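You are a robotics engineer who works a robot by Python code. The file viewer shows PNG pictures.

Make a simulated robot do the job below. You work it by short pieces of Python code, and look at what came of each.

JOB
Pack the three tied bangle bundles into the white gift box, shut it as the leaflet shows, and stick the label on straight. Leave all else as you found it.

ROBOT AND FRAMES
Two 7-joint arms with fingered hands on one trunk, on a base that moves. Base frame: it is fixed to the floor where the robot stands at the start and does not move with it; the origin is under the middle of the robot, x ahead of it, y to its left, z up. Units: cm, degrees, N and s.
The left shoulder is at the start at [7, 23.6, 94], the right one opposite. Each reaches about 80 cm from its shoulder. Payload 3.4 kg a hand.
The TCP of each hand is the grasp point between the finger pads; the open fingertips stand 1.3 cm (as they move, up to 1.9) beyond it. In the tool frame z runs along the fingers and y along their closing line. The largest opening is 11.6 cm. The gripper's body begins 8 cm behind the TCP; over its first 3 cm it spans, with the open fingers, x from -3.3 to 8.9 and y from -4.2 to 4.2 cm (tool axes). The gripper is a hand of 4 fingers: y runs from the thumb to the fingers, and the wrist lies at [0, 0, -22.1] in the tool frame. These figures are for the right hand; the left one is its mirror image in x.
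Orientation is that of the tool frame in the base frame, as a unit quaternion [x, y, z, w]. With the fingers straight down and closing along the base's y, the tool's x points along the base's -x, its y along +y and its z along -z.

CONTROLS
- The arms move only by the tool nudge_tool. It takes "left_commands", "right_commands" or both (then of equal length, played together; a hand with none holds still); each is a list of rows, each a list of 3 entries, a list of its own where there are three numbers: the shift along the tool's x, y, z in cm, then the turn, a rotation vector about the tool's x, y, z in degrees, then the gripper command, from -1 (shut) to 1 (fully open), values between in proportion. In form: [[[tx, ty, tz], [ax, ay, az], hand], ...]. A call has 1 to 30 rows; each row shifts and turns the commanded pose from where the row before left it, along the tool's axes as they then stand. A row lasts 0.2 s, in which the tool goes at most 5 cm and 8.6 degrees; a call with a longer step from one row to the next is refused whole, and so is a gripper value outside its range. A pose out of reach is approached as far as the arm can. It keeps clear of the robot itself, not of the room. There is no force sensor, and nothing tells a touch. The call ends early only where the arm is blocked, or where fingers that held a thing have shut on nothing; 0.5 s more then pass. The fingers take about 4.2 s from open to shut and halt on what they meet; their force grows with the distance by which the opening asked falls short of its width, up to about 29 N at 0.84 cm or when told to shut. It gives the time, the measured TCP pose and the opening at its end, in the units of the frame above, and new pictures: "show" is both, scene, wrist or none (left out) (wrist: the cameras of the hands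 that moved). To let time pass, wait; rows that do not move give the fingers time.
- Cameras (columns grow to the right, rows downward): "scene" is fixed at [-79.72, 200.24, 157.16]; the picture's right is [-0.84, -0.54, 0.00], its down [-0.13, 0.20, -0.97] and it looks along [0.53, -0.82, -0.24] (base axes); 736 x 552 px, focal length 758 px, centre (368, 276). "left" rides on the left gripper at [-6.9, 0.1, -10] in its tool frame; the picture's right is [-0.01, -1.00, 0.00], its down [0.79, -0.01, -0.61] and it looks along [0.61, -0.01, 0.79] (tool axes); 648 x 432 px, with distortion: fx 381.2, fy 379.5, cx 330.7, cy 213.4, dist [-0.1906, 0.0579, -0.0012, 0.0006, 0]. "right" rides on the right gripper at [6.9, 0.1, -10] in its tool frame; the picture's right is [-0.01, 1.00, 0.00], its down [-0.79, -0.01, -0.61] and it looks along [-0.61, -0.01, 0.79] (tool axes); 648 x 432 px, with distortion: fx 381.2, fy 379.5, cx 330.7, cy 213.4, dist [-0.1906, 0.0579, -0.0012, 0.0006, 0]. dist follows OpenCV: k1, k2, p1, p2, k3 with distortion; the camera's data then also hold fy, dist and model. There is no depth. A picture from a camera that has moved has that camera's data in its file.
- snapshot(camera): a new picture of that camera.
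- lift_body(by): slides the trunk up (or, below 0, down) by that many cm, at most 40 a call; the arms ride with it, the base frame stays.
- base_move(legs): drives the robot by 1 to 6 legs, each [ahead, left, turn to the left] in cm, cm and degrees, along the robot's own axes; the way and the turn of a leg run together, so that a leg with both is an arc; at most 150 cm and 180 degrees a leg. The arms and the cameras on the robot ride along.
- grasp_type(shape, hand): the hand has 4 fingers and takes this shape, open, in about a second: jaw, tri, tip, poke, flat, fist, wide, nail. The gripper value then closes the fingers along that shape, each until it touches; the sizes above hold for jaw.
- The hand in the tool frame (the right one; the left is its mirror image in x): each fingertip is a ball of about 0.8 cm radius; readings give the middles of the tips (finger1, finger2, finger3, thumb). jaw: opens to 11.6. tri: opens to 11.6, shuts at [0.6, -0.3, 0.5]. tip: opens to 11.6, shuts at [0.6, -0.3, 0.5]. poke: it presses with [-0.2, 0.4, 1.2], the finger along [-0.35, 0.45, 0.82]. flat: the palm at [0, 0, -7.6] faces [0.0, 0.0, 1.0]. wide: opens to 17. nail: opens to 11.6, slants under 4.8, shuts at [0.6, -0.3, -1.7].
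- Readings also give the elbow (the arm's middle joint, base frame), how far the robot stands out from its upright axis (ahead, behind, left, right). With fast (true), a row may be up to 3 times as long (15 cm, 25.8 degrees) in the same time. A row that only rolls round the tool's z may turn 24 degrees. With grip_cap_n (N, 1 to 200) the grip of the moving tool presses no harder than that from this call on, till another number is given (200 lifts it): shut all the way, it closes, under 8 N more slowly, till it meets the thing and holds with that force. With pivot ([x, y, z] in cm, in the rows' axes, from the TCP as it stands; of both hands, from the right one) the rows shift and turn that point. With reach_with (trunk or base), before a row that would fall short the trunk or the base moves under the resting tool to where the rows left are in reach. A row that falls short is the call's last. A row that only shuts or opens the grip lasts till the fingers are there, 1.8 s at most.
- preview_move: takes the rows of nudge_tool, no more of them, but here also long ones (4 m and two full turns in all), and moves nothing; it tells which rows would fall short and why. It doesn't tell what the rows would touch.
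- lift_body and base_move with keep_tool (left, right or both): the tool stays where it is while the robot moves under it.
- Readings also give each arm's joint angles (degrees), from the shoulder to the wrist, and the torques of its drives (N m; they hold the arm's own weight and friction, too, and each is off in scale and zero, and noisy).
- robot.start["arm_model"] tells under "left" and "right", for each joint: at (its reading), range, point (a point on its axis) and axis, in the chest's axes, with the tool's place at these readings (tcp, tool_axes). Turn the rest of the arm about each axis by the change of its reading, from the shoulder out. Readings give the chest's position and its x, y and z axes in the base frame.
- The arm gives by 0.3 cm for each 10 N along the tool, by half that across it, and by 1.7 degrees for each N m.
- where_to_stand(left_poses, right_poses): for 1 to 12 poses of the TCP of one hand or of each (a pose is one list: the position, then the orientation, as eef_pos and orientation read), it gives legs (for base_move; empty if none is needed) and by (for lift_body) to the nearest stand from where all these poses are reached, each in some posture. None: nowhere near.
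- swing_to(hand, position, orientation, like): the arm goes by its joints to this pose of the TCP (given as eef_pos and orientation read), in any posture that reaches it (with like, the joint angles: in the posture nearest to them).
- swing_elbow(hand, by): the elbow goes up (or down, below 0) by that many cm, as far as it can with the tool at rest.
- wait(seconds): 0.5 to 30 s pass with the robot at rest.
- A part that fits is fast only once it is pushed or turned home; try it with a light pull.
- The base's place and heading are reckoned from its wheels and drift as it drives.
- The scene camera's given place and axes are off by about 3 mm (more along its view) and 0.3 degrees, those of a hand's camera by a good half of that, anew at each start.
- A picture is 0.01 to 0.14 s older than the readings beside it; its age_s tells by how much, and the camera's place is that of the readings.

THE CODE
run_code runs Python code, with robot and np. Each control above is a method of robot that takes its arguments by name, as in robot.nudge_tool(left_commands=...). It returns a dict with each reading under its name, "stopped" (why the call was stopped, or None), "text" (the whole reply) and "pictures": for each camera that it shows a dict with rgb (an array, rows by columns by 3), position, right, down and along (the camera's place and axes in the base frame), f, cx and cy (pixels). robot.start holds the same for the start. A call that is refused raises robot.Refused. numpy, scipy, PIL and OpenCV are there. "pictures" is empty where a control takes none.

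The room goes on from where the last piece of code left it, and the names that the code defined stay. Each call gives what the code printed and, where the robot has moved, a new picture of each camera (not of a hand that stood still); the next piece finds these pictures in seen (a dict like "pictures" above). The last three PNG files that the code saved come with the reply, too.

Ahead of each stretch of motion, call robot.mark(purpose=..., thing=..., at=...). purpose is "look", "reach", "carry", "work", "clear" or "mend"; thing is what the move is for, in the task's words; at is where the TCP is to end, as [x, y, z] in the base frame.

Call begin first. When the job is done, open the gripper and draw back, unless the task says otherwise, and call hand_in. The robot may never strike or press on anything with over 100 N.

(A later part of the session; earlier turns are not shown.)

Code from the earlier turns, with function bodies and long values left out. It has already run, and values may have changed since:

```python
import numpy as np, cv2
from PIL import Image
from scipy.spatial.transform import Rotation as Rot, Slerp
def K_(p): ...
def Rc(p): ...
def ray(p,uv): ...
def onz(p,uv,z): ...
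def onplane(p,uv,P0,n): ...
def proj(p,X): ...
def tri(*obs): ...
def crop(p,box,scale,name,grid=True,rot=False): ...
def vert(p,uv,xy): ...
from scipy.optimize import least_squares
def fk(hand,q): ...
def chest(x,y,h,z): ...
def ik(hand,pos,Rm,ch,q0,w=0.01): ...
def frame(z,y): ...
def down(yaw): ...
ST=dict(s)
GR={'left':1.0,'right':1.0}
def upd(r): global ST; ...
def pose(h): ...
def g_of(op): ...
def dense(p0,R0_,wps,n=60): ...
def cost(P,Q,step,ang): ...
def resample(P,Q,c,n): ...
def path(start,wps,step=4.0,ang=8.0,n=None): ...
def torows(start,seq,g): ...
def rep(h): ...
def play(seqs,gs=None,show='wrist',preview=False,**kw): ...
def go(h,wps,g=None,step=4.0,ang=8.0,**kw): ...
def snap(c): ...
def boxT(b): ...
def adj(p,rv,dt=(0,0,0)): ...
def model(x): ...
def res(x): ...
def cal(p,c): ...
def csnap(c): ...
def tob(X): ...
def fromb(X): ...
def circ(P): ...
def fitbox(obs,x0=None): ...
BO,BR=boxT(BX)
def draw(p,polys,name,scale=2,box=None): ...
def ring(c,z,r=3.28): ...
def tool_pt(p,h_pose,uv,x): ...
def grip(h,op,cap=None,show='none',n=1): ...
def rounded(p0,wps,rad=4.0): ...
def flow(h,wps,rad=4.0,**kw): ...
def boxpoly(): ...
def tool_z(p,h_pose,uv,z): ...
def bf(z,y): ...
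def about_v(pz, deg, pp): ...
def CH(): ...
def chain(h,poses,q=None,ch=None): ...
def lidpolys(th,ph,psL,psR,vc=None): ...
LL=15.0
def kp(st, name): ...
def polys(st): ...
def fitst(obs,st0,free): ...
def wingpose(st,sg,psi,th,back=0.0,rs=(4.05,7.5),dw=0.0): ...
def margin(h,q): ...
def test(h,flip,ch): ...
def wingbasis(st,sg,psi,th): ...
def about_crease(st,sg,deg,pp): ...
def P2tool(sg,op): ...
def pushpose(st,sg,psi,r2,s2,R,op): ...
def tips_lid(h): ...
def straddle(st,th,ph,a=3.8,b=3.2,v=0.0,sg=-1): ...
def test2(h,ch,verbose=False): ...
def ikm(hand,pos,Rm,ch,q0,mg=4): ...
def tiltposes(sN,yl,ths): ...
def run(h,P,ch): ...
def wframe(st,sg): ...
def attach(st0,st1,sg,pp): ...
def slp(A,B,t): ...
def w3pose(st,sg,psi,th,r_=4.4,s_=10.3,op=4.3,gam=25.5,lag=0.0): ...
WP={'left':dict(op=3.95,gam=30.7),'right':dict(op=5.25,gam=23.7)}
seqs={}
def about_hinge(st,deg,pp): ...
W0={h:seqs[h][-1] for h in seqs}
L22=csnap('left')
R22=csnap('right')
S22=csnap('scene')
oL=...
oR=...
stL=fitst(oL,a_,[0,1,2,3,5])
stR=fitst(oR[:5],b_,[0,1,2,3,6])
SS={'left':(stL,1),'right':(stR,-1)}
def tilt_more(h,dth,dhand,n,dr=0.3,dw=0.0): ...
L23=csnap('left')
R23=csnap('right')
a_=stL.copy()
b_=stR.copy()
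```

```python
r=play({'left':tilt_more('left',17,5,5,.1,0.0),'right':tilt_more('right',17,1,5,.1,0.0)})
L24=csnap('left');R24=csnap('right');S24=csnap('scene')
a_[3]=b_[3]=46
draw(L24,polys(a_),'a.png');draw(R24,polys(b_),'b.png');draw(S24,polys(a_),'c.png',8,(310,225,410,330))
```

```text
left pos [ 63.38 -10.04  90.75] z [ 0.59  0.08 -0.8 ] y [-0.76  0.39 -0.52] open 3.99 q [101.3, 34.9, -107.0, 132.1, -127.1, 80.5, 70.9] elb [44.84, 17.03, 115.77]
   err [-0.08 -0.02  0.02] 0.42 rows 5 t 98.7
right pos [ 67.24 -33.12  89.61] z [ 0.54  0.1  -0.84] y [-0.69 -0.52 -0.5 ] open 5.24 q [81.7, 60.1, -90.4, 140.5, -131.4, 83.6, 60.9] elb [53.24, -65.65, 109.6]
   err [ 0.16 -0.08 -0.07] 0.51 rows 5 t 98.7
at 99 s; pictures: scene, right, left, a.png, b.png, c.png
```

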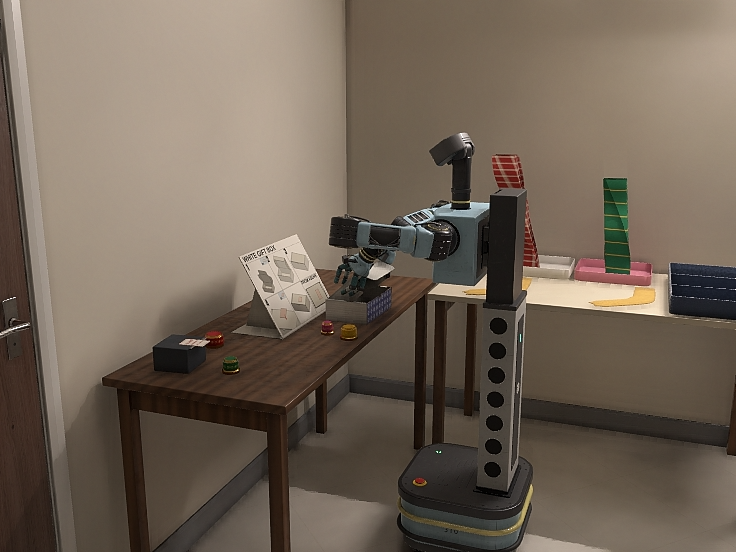

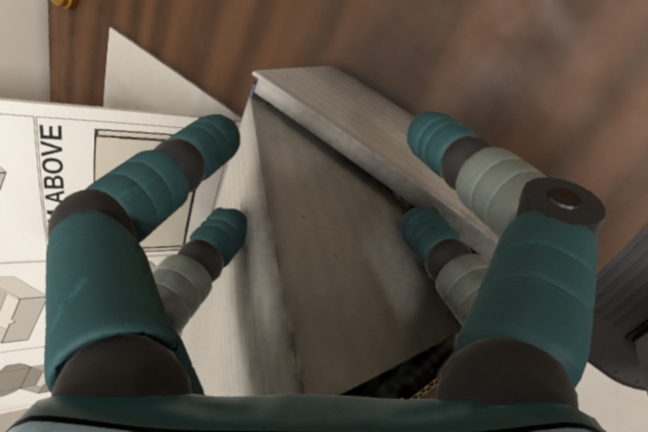

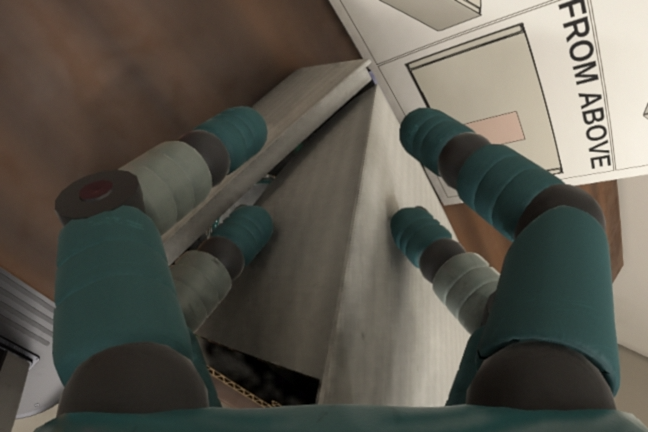

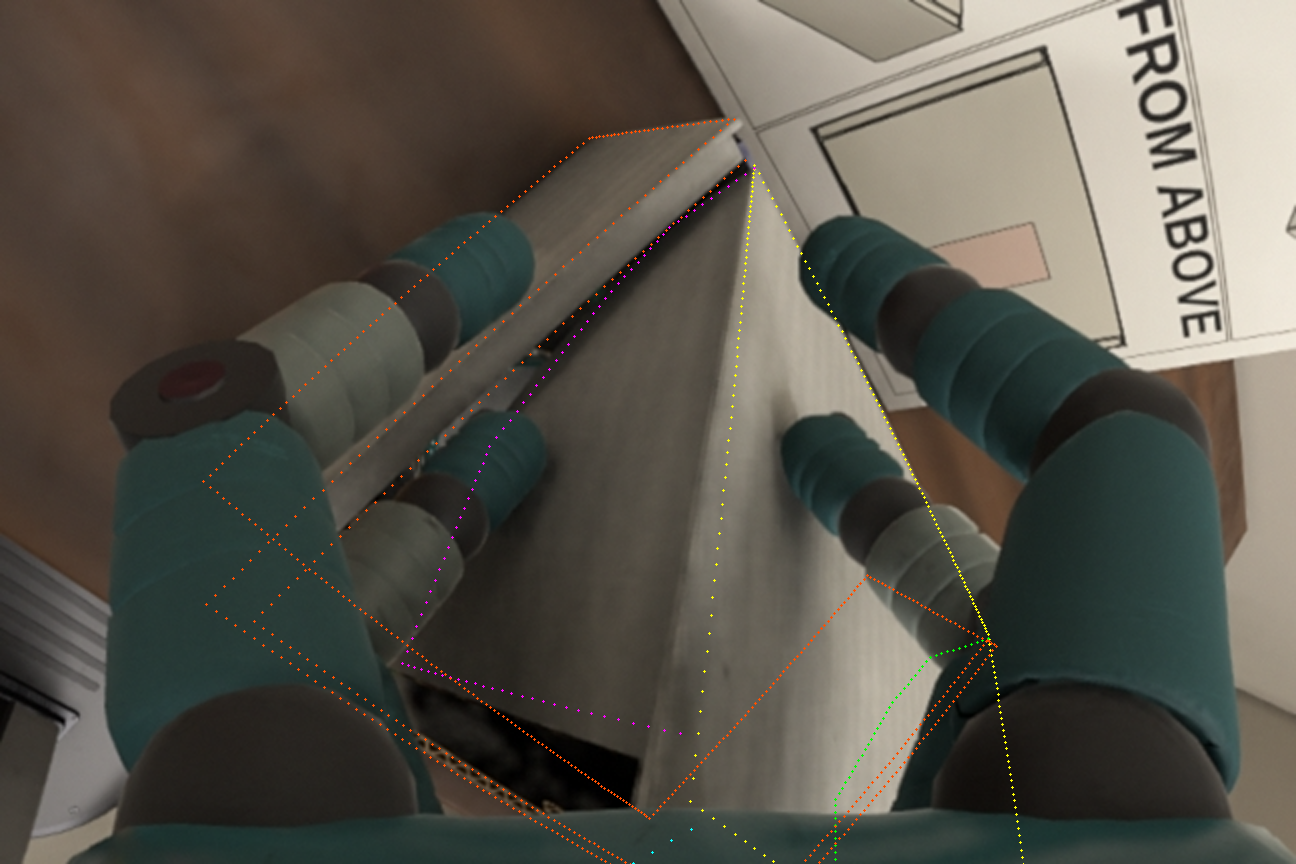

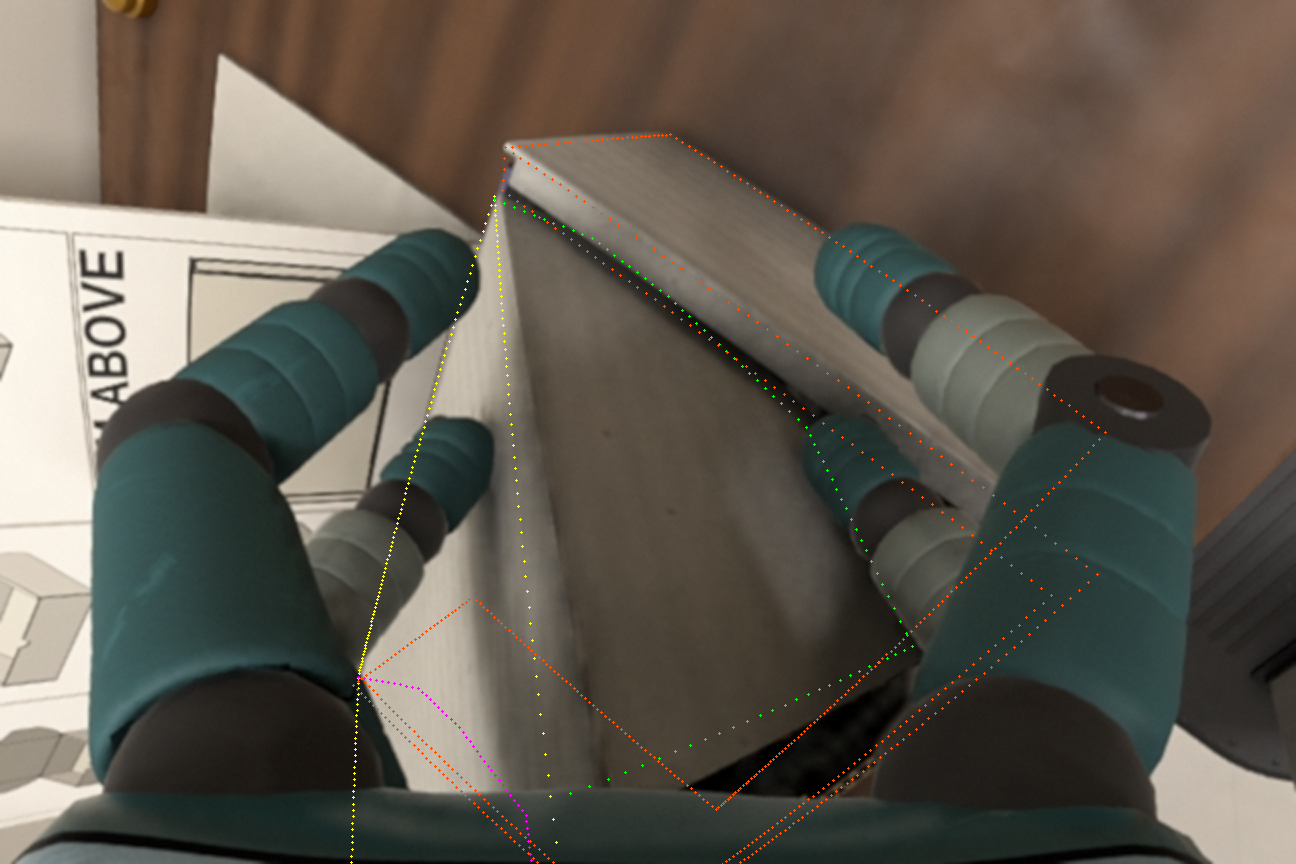

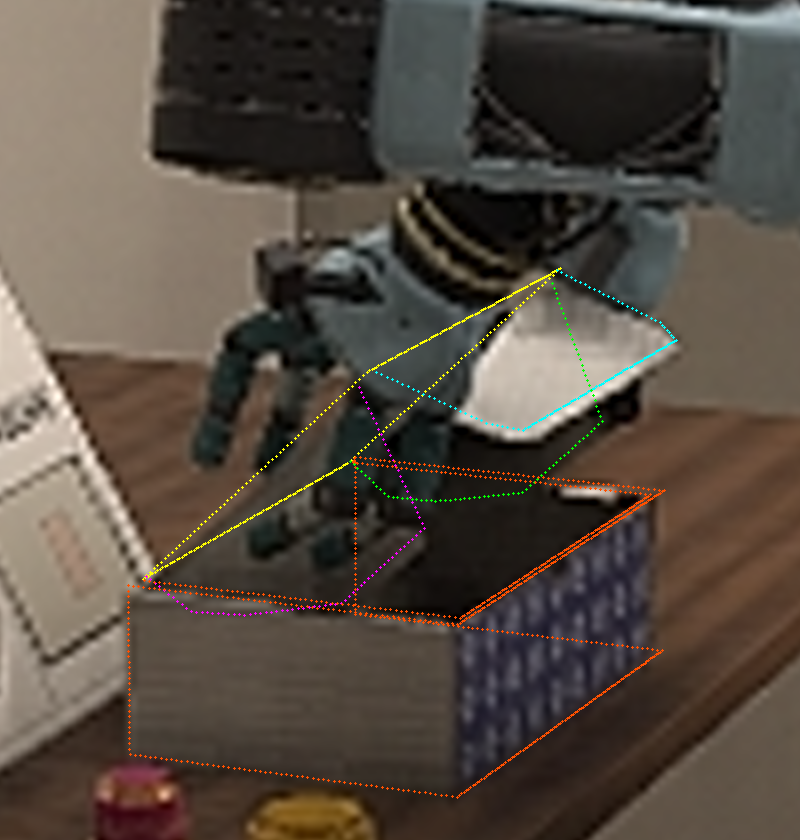

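```python
stL[3]=stR[3]=48.5;stL[4]=stR[4]=67;stR[1]=2.8
OPS=4.1
def flappose(st,th,ph,a,tilt,v=-2.0,off=0.0,op=OPS):
    q=np.array(st,float);q[3]=th;q[4]=ph
    C=kp(q,('flap',v,0));df=kp(q,('flap',v,1))-C;ev=kp(q,('flap',v+1,0))-C;eu=np.cross(ev,[0,0,1.])
    A=C+a*df+(0.95+off)*np.cross(ev,df);t=np.radians(tilt)
    R=frame(eu*np.sin(t)+np.array([0,0,-np.cos(t)]),-eu)
    return A-R@np.array([0,op/2+.8,.5]),R
hov=flappose(stR,48.5,67,4.4,18,off=1.3)
robot.mark(purpose='reach',thing='front flap of the gift box lid',at=hov[0].round(1).tolist())
p,R=pose('right')
w=[(p+BR@[0.5,-1.3,1.2],R),(fromb([-3.0,-11.5,98.8]),slp(R,hov[1],.7)),(hov[0]+BR@[0,-2,1.8],hov[1]),hov]
sq=path((p,R),rounded((p,R),w,2.5),step=2.4)
for pp in sq:
    T=np.array([[x,y*3.1,.5] for x in(-1.9,1.9) for y in (1,-1)])@pp[1].T+pp[0];print(tob(T).round(1).tolist())
r=play({'right':sq},{'right':[GR['right']]*4+[g_of(OPS)]*(len(sq)-4)})
L25=csnap('left');R25=csnap('right');S25=csnap('scene')
draw(L25,polys(stL),'a.png');draw(R25,polys(stR),'b.png')
```

```text
[[-3.1, -9.9, 89.1], [1.9, -7.8, 92.1], [-2.0, -13.5, 89.8], [3.0, -11.3, 92.9]]
[[-3.8, -10.0, 91.4], [1.4, -8.3, 94.3], [-2.9, -13.6, 92.0], [2.3, -11.9, 94.9]]
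[[-4.7, -9.9, 93.7], [0.8, -8.7, 96.4], [-4.0, -13.7, 94.1], [1.4, -12.4, 96.8]]
[[-5.5, -9.6, 96.0], [0.1, -8.9, 98.4], [-5.1, -13.4, 96.2], [0.5, -12.6, 98.7]]
[[-6.5, -7.7, 97.1], [-0.7, -7.4, 99.4], [-6.3, -11.5, 97.3], [-0.5, -11.1, 99.5]]
[[-7.2, -5.5, 97.2], [-1.4, -5.3, 99.4], [-7.1, -9.3, 97.3], [-1.3, -9.1, 99.5]]
[[-7.9, -3.2, 97.3], [-2.1, -3.2, 99.4], [-7.9, -7.0, 97.3], [-2.1, -7.0, 99.4]]
[[-8.6, -1.0, 97.3], [-2.8, -1.1, 99.3], [-8.7, -4.8, 97.4], [-2.8, -4.9, 99.4]]
[[-9.2, 1.3, 97.0], [-3.3, 1.0, 98.9], [-9.3, -2.5, 97.0], [-3.4, -2.8, 98.9]]
[[-9.3, 3.1, 95.6], [-3.4, 2.8, 97.5], [-9.4, -0.7, 95.6], [-3.5, -1.0, 97.5]]
right pos [ 59.56 -23.86  96.88] z [ 0.3   0.04 -0.95] y [-0.94 -0.15 -0.3 ] open 3.93 q [93.2, 32.0, -80.3, 129.0, -98.1, 100.6, 97.6] elb [59.82, -53.95, 113.97]
   err [ 0.33  0.28 -0.15] 1.03 rows 10 t 102.0
at 102 s; pictures: scene, right, a.png, b.png
```

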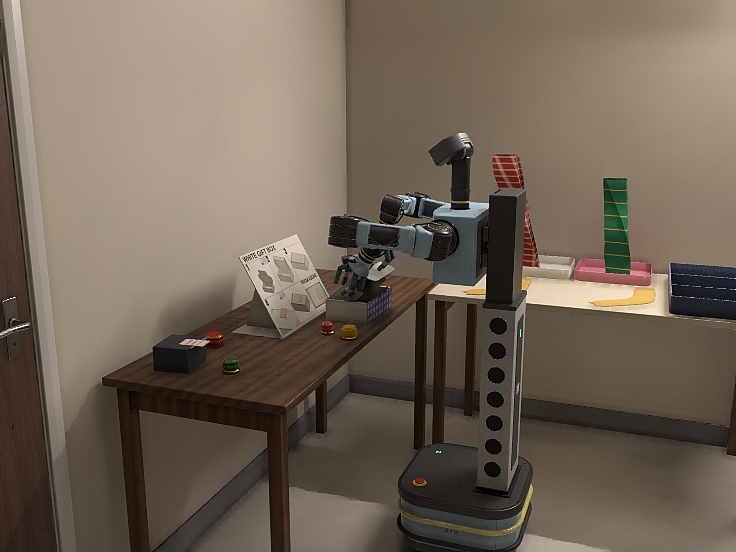

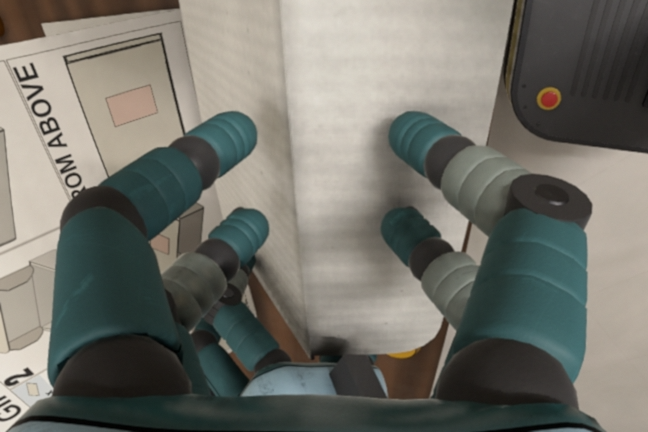

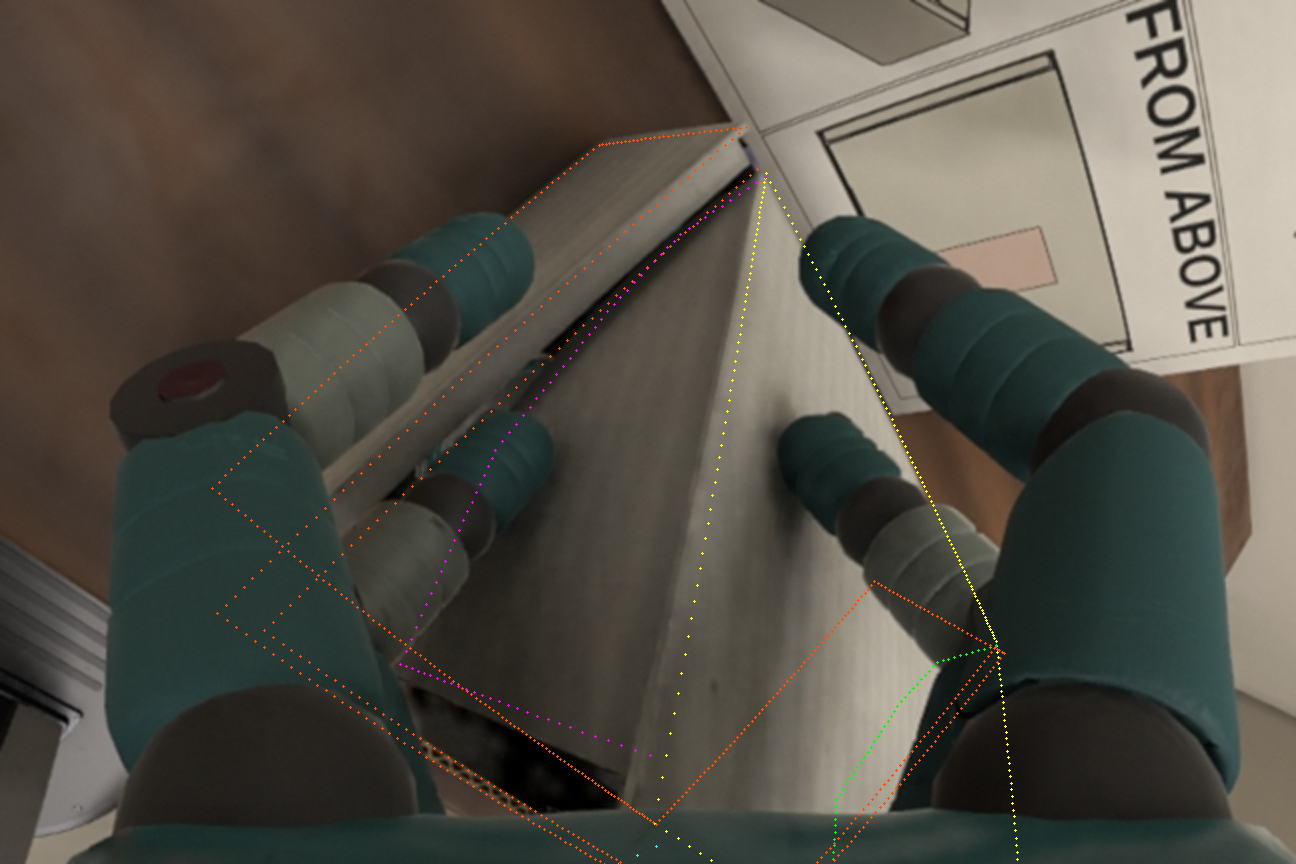

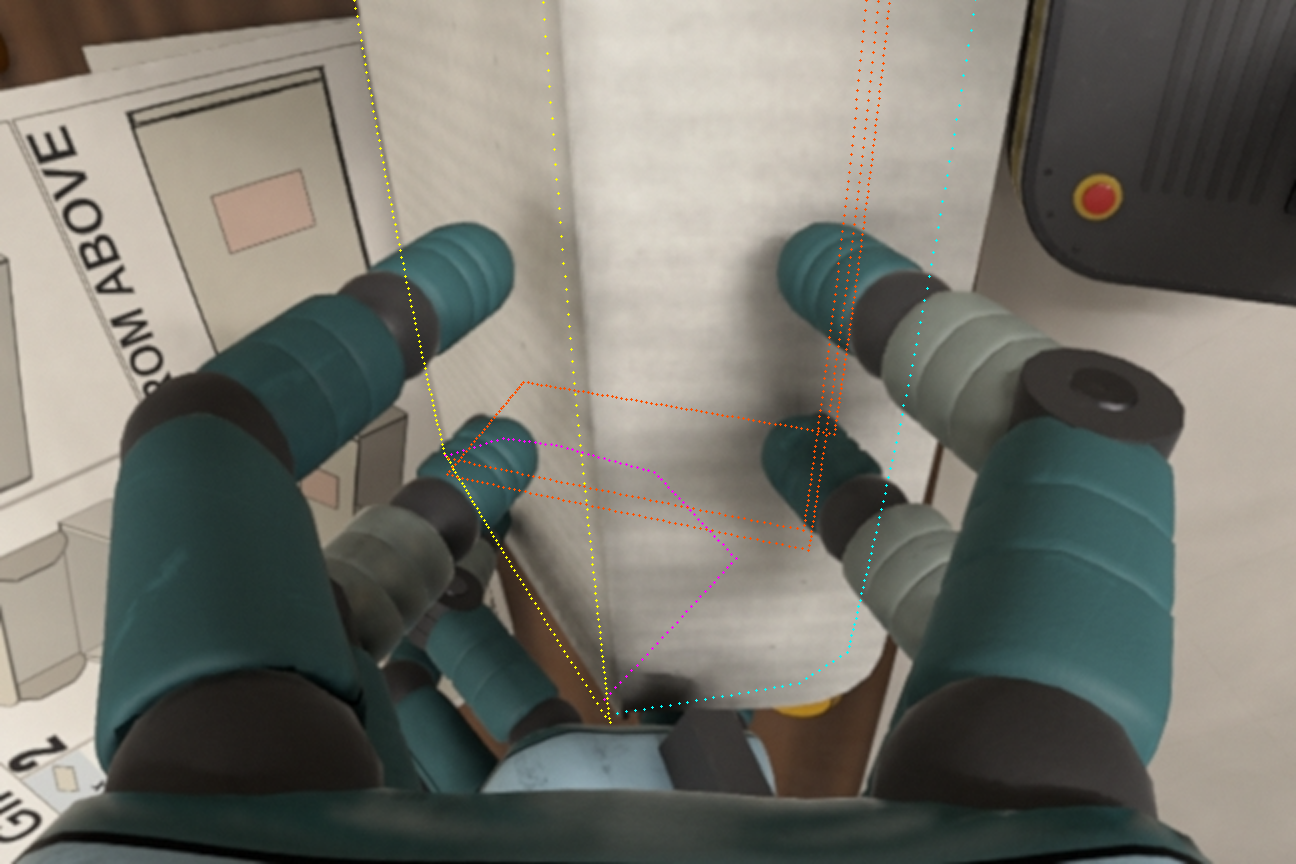

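```python
stL[3]=stR[3]=49.5
sq=[flappose(stR,49.5,66,4.5,18,off=.5),flappose(stR,49.5,66,4.5,18,off=.15)]+[flappose(stR,49.5,66+46*t,4.5-.65*t,18,off=.15) for t in np.linspace(0,1,8)[1:]]
robot.mark(purpose='work',thing='front flap of the gift box lid',at=sq[-1][0].round(1).tolist())
r=play({'right':sq})
L26=csnap('left');R26=csnap('right');S26=csnap('scene')
a_=stL.copy();b_=stR.copy();a_[4]=b_[4]=112
draw(L26,polys(a_),'a.png');draw(R26,polys(b_),'b.png');draw(S26,polys(a_),'c.png',8,(310,225,410,330))
```

```text
right pos [ 61.34 -23.77  93.48] z [ 0.3   0.05 -0.95] y [-0.94 -0.15 -0.3 ] open 4.05 q [89.5, 34.0, -84.2, 127.6, -104.8, 96.2, 94.2] elb [59.79, -54.97, 112.03]
   err [-0.36 -0.03  0.08] 0.37 rows 9 t 104.3
at 104 s; pictures: scene, right, a.png, b.png, c.png
```

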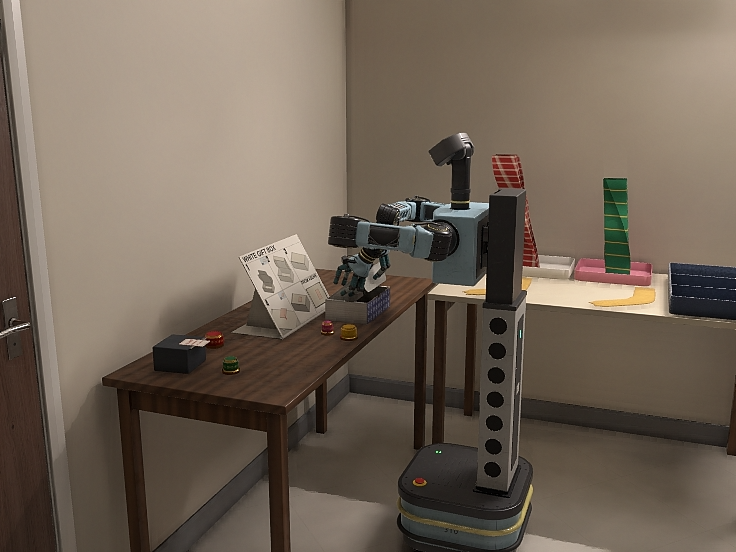

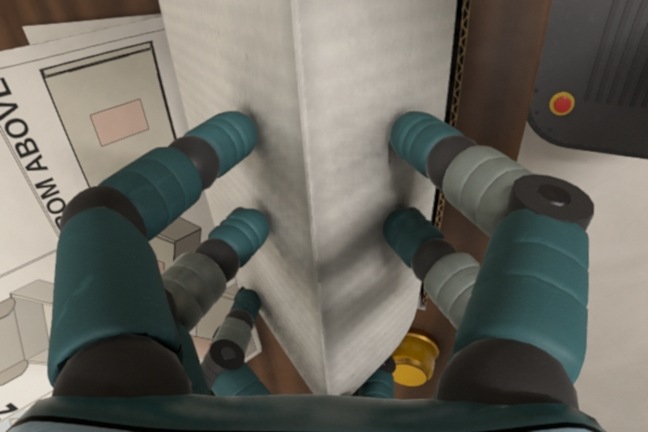

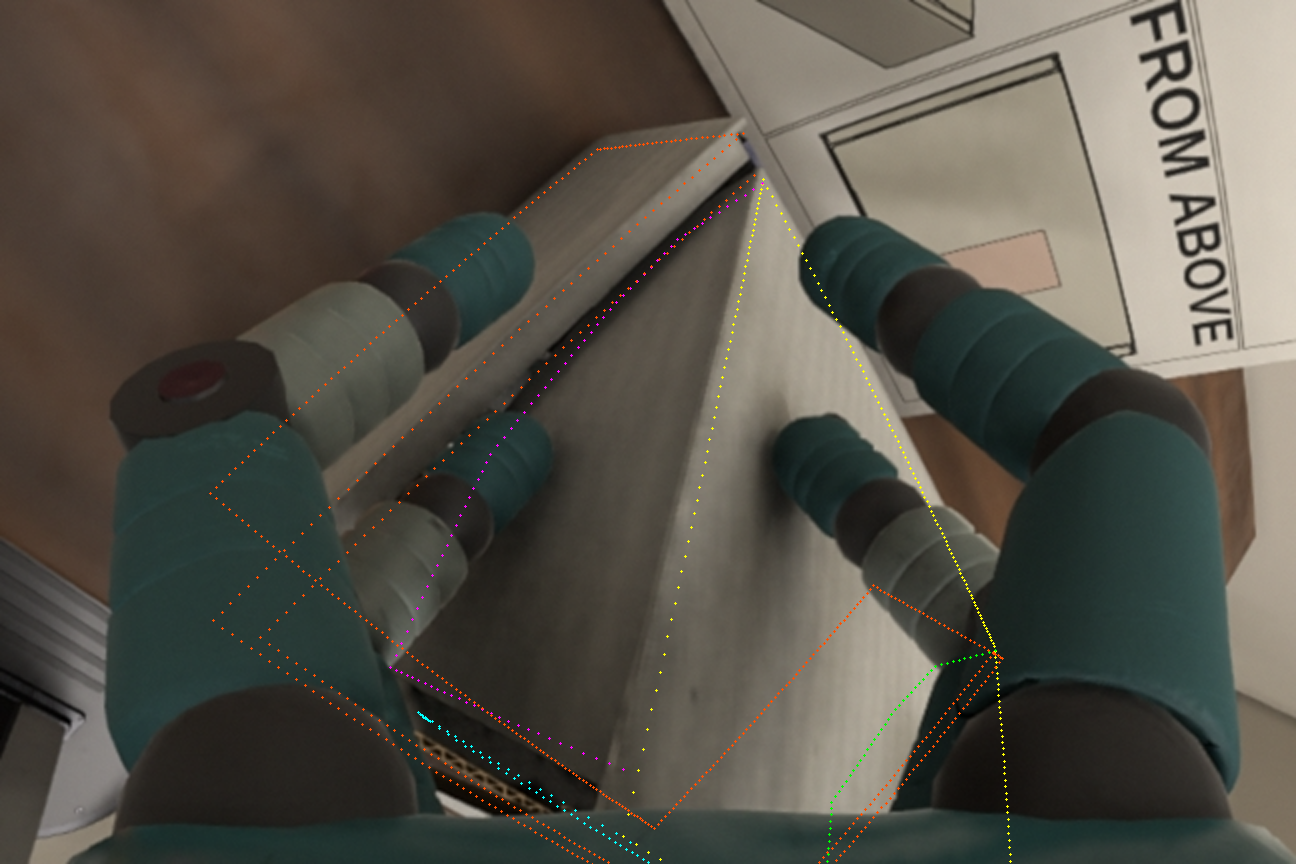

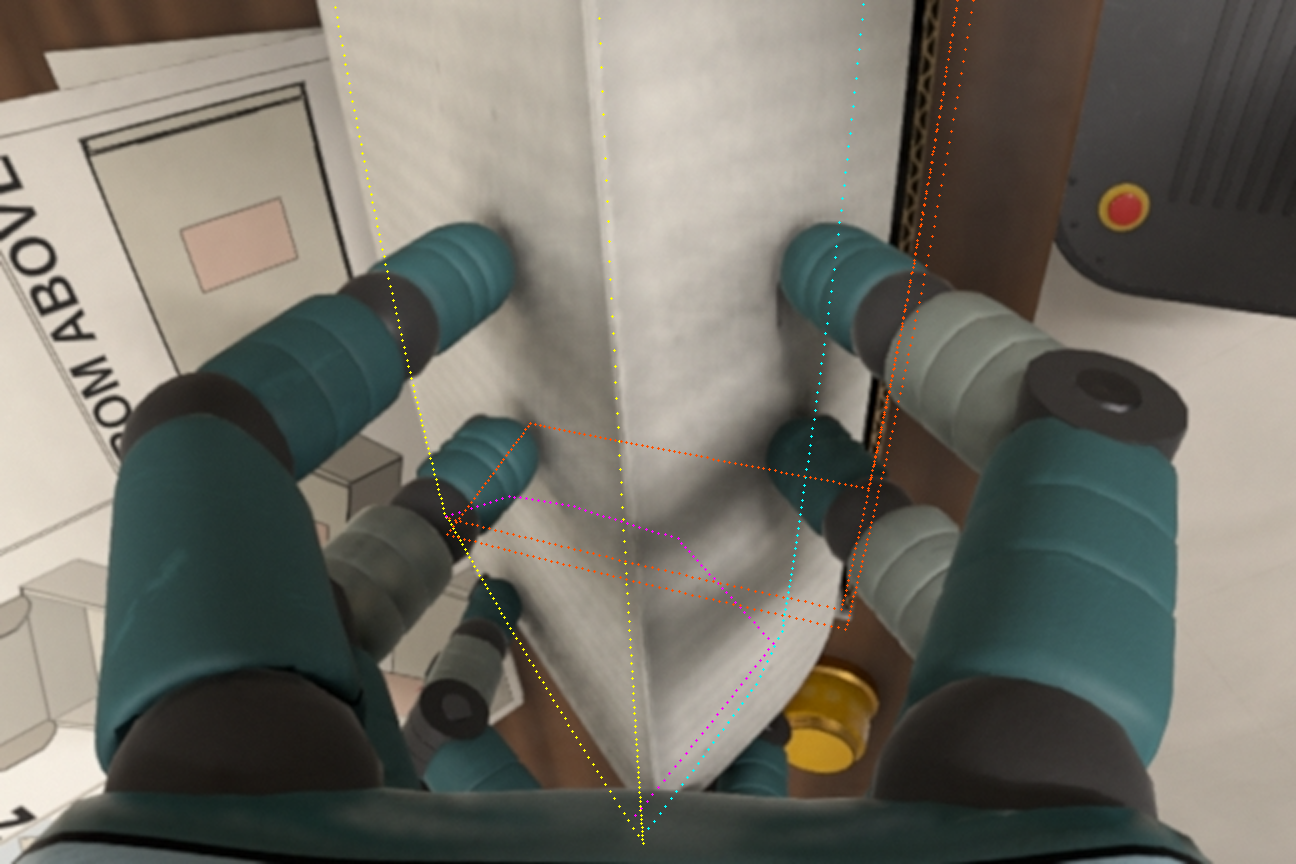

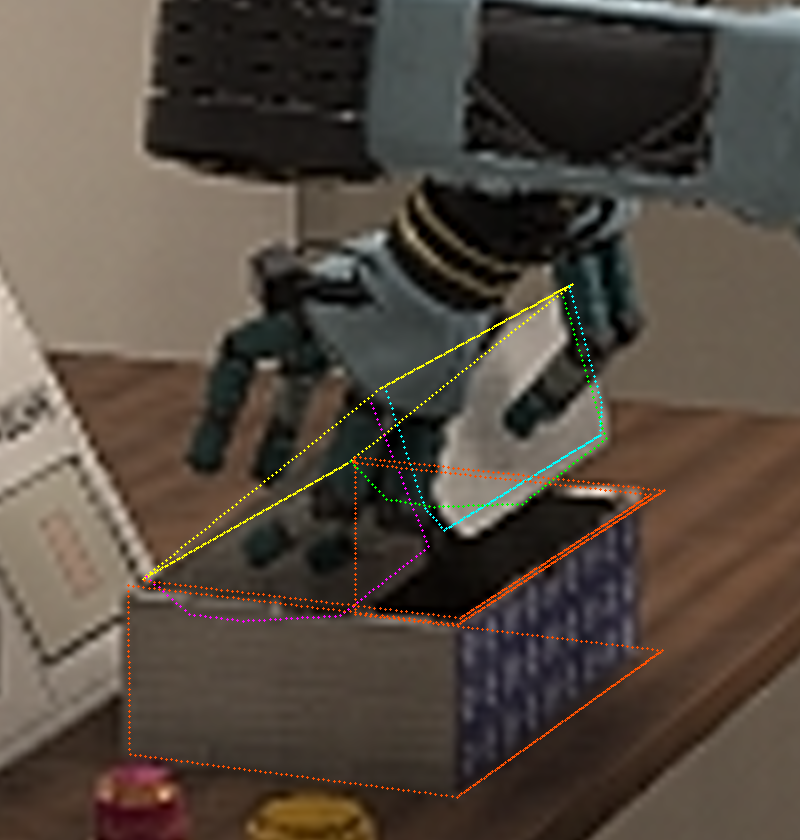

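```python
def linres(p,uv,A,B):
    o,r_=ray(p,uv);n=np.cross(A-o,B-o);n/=np.linalg.norm(n);return float(n@r_)*p['f']
def fitl(pobs,lobs,st0,free):
    st0=np.array(st0,float)
    def mk(x): st=st0.copy();st[free]=x;return st
    def res(x):
        st=mk(x);e=[]
        for n,p,uv in pobs: e+=list(proj(p,kp(st,n))-uv)
        for n1,n2,p,U in lobs: e+=[linres(p,u,kp(st,n1),kp(st,n2)) for u in U]
        return np.r_[e,(x-st0[free])*.05]
    f=least_squares(res,st0[free]);print('state',mk(f.x),'res',f.fun[:-len(free)].round(1));return mk(f.x)
RIM=(('box',-7.7,-11,85.6),('box',-7.7,11,85.6));HIN=(('box',7.8,-11,85.75),('box',7.8,11,85.75));CRE=(('lid',-11,15.15),('lid',11,15.15));TIP=(('flap',-9,7.0),('flap',9,7.0))
b_=fitl([(('box',-7.85,12.38,85.6),R26,(425,309))],[RIM+(R26,[(466,5),(454,115),(441,200)]),HIN+(R26,[(159,0),(184,130)]),CRE+(R26,[(294,0),(307,150),(326,390)]),TIP+(R26,[(457,0),(447,115),(434,210)])],b_,[0,1,2,3,4])
def tipinfo(st):
    q=st.copy();q[:3]=0;T=tob(kp(q,('flap',0,7.0)));print('tip u,z',T[[0,2]],'radius',np.hypot(T[0]-7.72,T[2]-85.6))
tipinfo(b_);draw(R26,polys(b_),'b.png');print(ST['right_fingertips'])
p,R=pose('right');C=kp(b_,('flap',-2,0));df=kp(b_,('flap',-2,1))-C;dl=kp(b_,('lid',-2,LL-1))-C;ev=kp(b_,('flap',-1,0))-C
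A=p+R@[0,2.85,.5]-C;B=p+R@[0,-2.85,.5]-C;print('A',A@df,A@np.cross(ev,df),'B',B@dl,-B@np.cross(ev,dl))
```

```text
state [-0.24  2.45 -0.54 51.16 99.86 95.   92.19] res [-0.5 -0.1  1.2  0.1  0.5 -3.4  1.1  0.4 -1.   1.1  1.6 -0.8 -0.9]
tip u,z [-7.36 88.88] radius 15.428923588281934
[[1.87, 2.97, 0.47], [-1.91, 2.92, 0.38], [-1.92, -2.79, 0.47], [1.92, -2.85, 0.5]]
A 3.83982815701237 1.0136023337086164 B 2.804735446020037 0.7934165085608373
at 104 s; pictures: b.png
```

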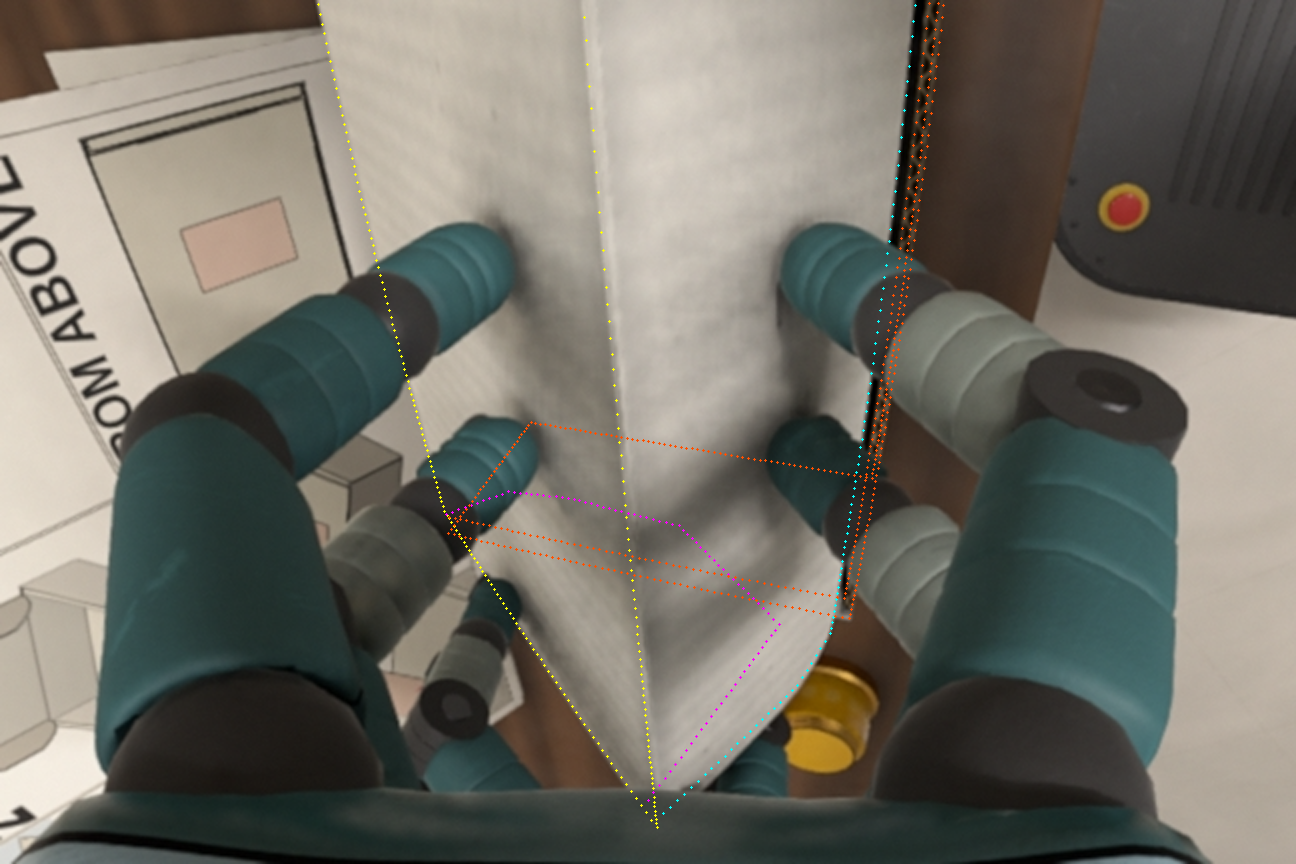

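```python
stR=b_.copy();pr=pose('right');pl=pose('left')
def lidmove(st,pp,dth,dh):
    c=pp[0]+pp[1]@[0,0,.5];c1=about_hinge(st,dth,(c,pp[1]))[0];R1=about_hinge(st,dh,pp)[1];return c1-R1@[0,0,.5],R1
sr=[lidmove(stR,pr,d_,d_*.7) for d_ in (0.3,1.5,3.5,6,8.5)]
sl=[(pl[0]+BR@[0.2,1.1,0.3]*t,pl[1]) for t in (.3,.6,.8,.9,1)]
robot.mark(purpose='work',thing='gift box lid',at=lidmove(stR,pr,19,13)[0].round(1).tolist())
r=play({'left':sl,'right':sr},{'right':g_of(3.5)})
L27=csnap('left');R27=csnap('right');S27=csnap('scene')
b_=stR.copy();b_[3]=59.5;b_[4]=110
draw(R27,polys(b_),'b.png');draw(S27,polys(b_),'c.png',8,(310,225,410,330));print(ST['right_fingertips'])
```

```text
left pos [63.51 -8.97 90.98] z [ 0.58  0.09 -0.81] y [-0.76  0.39 -0.51] open 3.94 q [102.5, 36.9, -107.6, 132.9, -126.4, 79.8, 69.6] elb [44.05, 17.78, 116.37]
   err [-0.09 -0.15  0.18] 0.0 rows 5 t 105.9
right pos [ 60.52 -24.04  91.63] z [ 0.4   0.07 -0.91] y [-0.9  -0.14 -0.41] open 3.66 q [88.1, 34.1, -88.7, 133.9, -114.8, 95.7, 100.5] elb [59.52, -55.22, 111.26]
   err [ 0.18 -0.08 -0.02] 0.48 rows 5 t 105.9
[[1.94, 2.46, 0.41], [-1.83, 2.51, 0.46], [-1.91, -2.34, 0.41], [1.89, -2.47, 0.43]]
at 106 s; pictures: scene, right, left, b.png, c.png
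```

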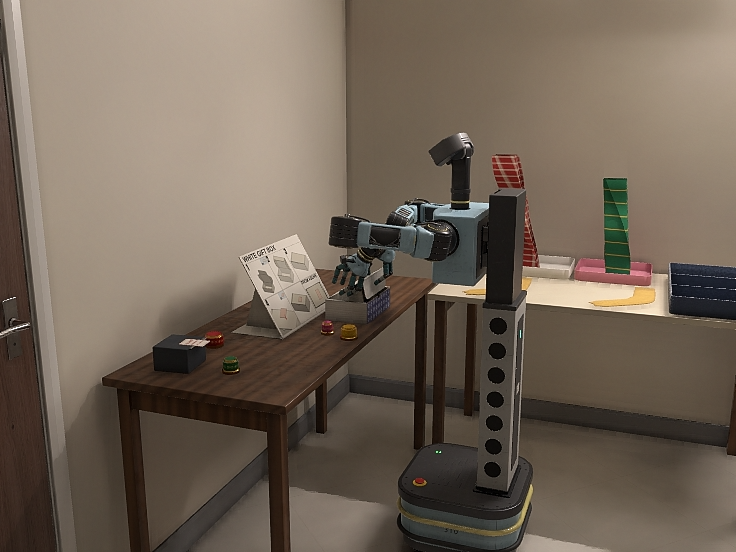

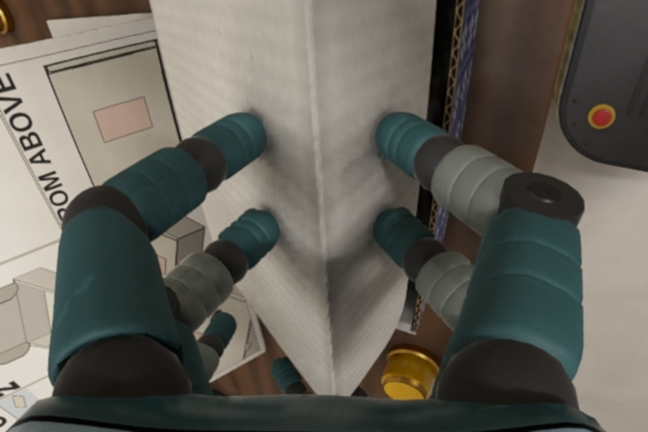

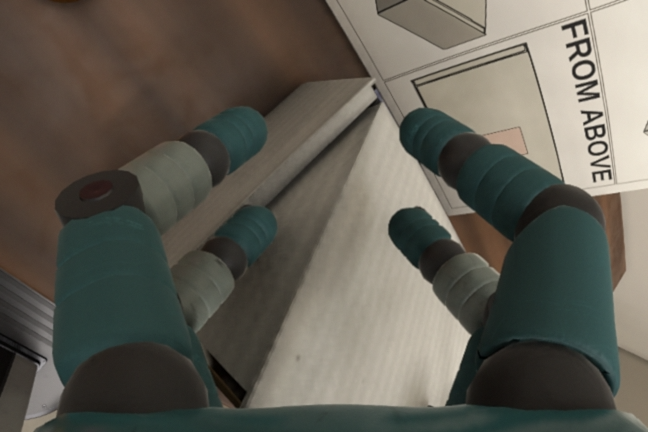

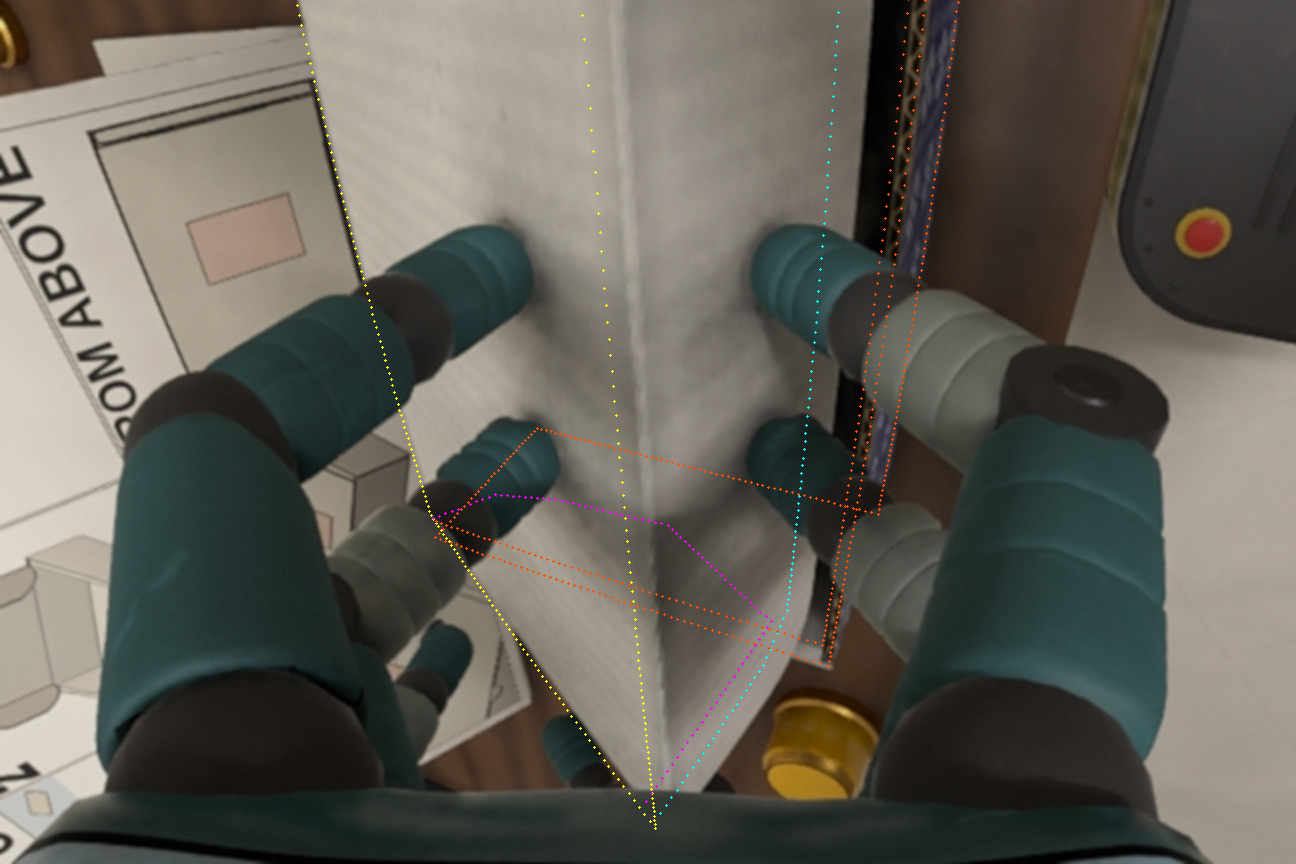

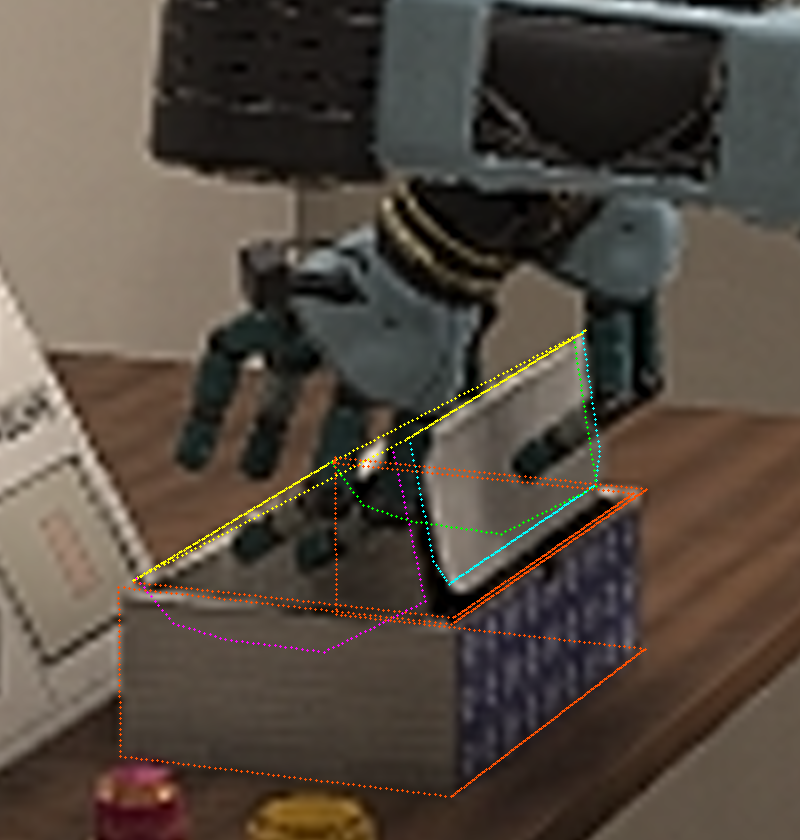

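```python
b_=fitl([(('box',-7.85,12.38,85.6),R27,(415,333))],[RIM+(R27,[(460,5),(450,115),(432,225)]),HIN+(R27,[(149,0),(179,130)]),CRE+(R27,[(308,0),(318,150),(333,390)]),TIP+(R27,[(437,0),(428,115),(418,210)])],b_,[0,1,2,3,4])
tipinfo(b_)
p,R=pose('right');C=kp(b_,('flap',-2,0));df=kp(b_,('flap',-2,1))-C;dl=kp(b_,('lid',-2,LL-1))-C;ev=kp(b_,('flap',-1,0))-C
A=p+R@[0,2.5,.45];B=p+R@[0,-2.45,.45]-C;print('Az',A[2],(A-C)@df,(A-C)@np.cross(ev,df),'B',B@dl,-B@np.cross(ev,dl))
q=b_.copy();q[:3]=0;T=tob(kp(q,('flap',0,7.0)))
if np.hypot(T[0]-7.72,T[2]-85.6)<14.85:
    stR=b_.copy();pr=pose('right')
    dth=min(10.5,np.degrees((A[2]-86.75)/15.2));print(dth)
    r=play({'right':[lidmove(stR,pr,dth*t,dth*.6*t) for t in (.2,.4,.6,.8,1)]})
    R28=csnap('right');S28=csnap('scene');L28=csnap('left');b_[3]+=dth
    draw(R28,polys(b_),'b.png');crop(S28,(310,255,410,330),10,'c.png',grid=False);Image.fromarray(L28['rgb']).save('a.png')
```

```text
state [ -0.39   2.45  -0.53  60.25 106.22  95.    92.19] res [ 0.9  0.2  1.4 -1.1  0.7 -2.3 -1.1  0.4 -0.6  0.1  0.9 -0.2 -0.9]
tip u,z [-6.94 86.24] radius 14.6747756663692
Az 90.20153402329883 3.1494941035044506 0.9389018864203655 B 2.901225612280975 0.7048741295914539
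10.5
right pos [ 59.43 -24.07  89.4 ] z [ 0.5   0.09 -0.86] y [-0.85 -0.14 -0.5 ] open 3.67 q [87.2, 32.5, -95.7, 138.5, -126.0, 96.3, 107.5] elb [59.6, -54.36, 110.44]
   err [-0.25  0.13  0.14] 0.27 rows 5 t 107.5
at 107 s; pictures: scene, right, b.png, c.png, a.png
```

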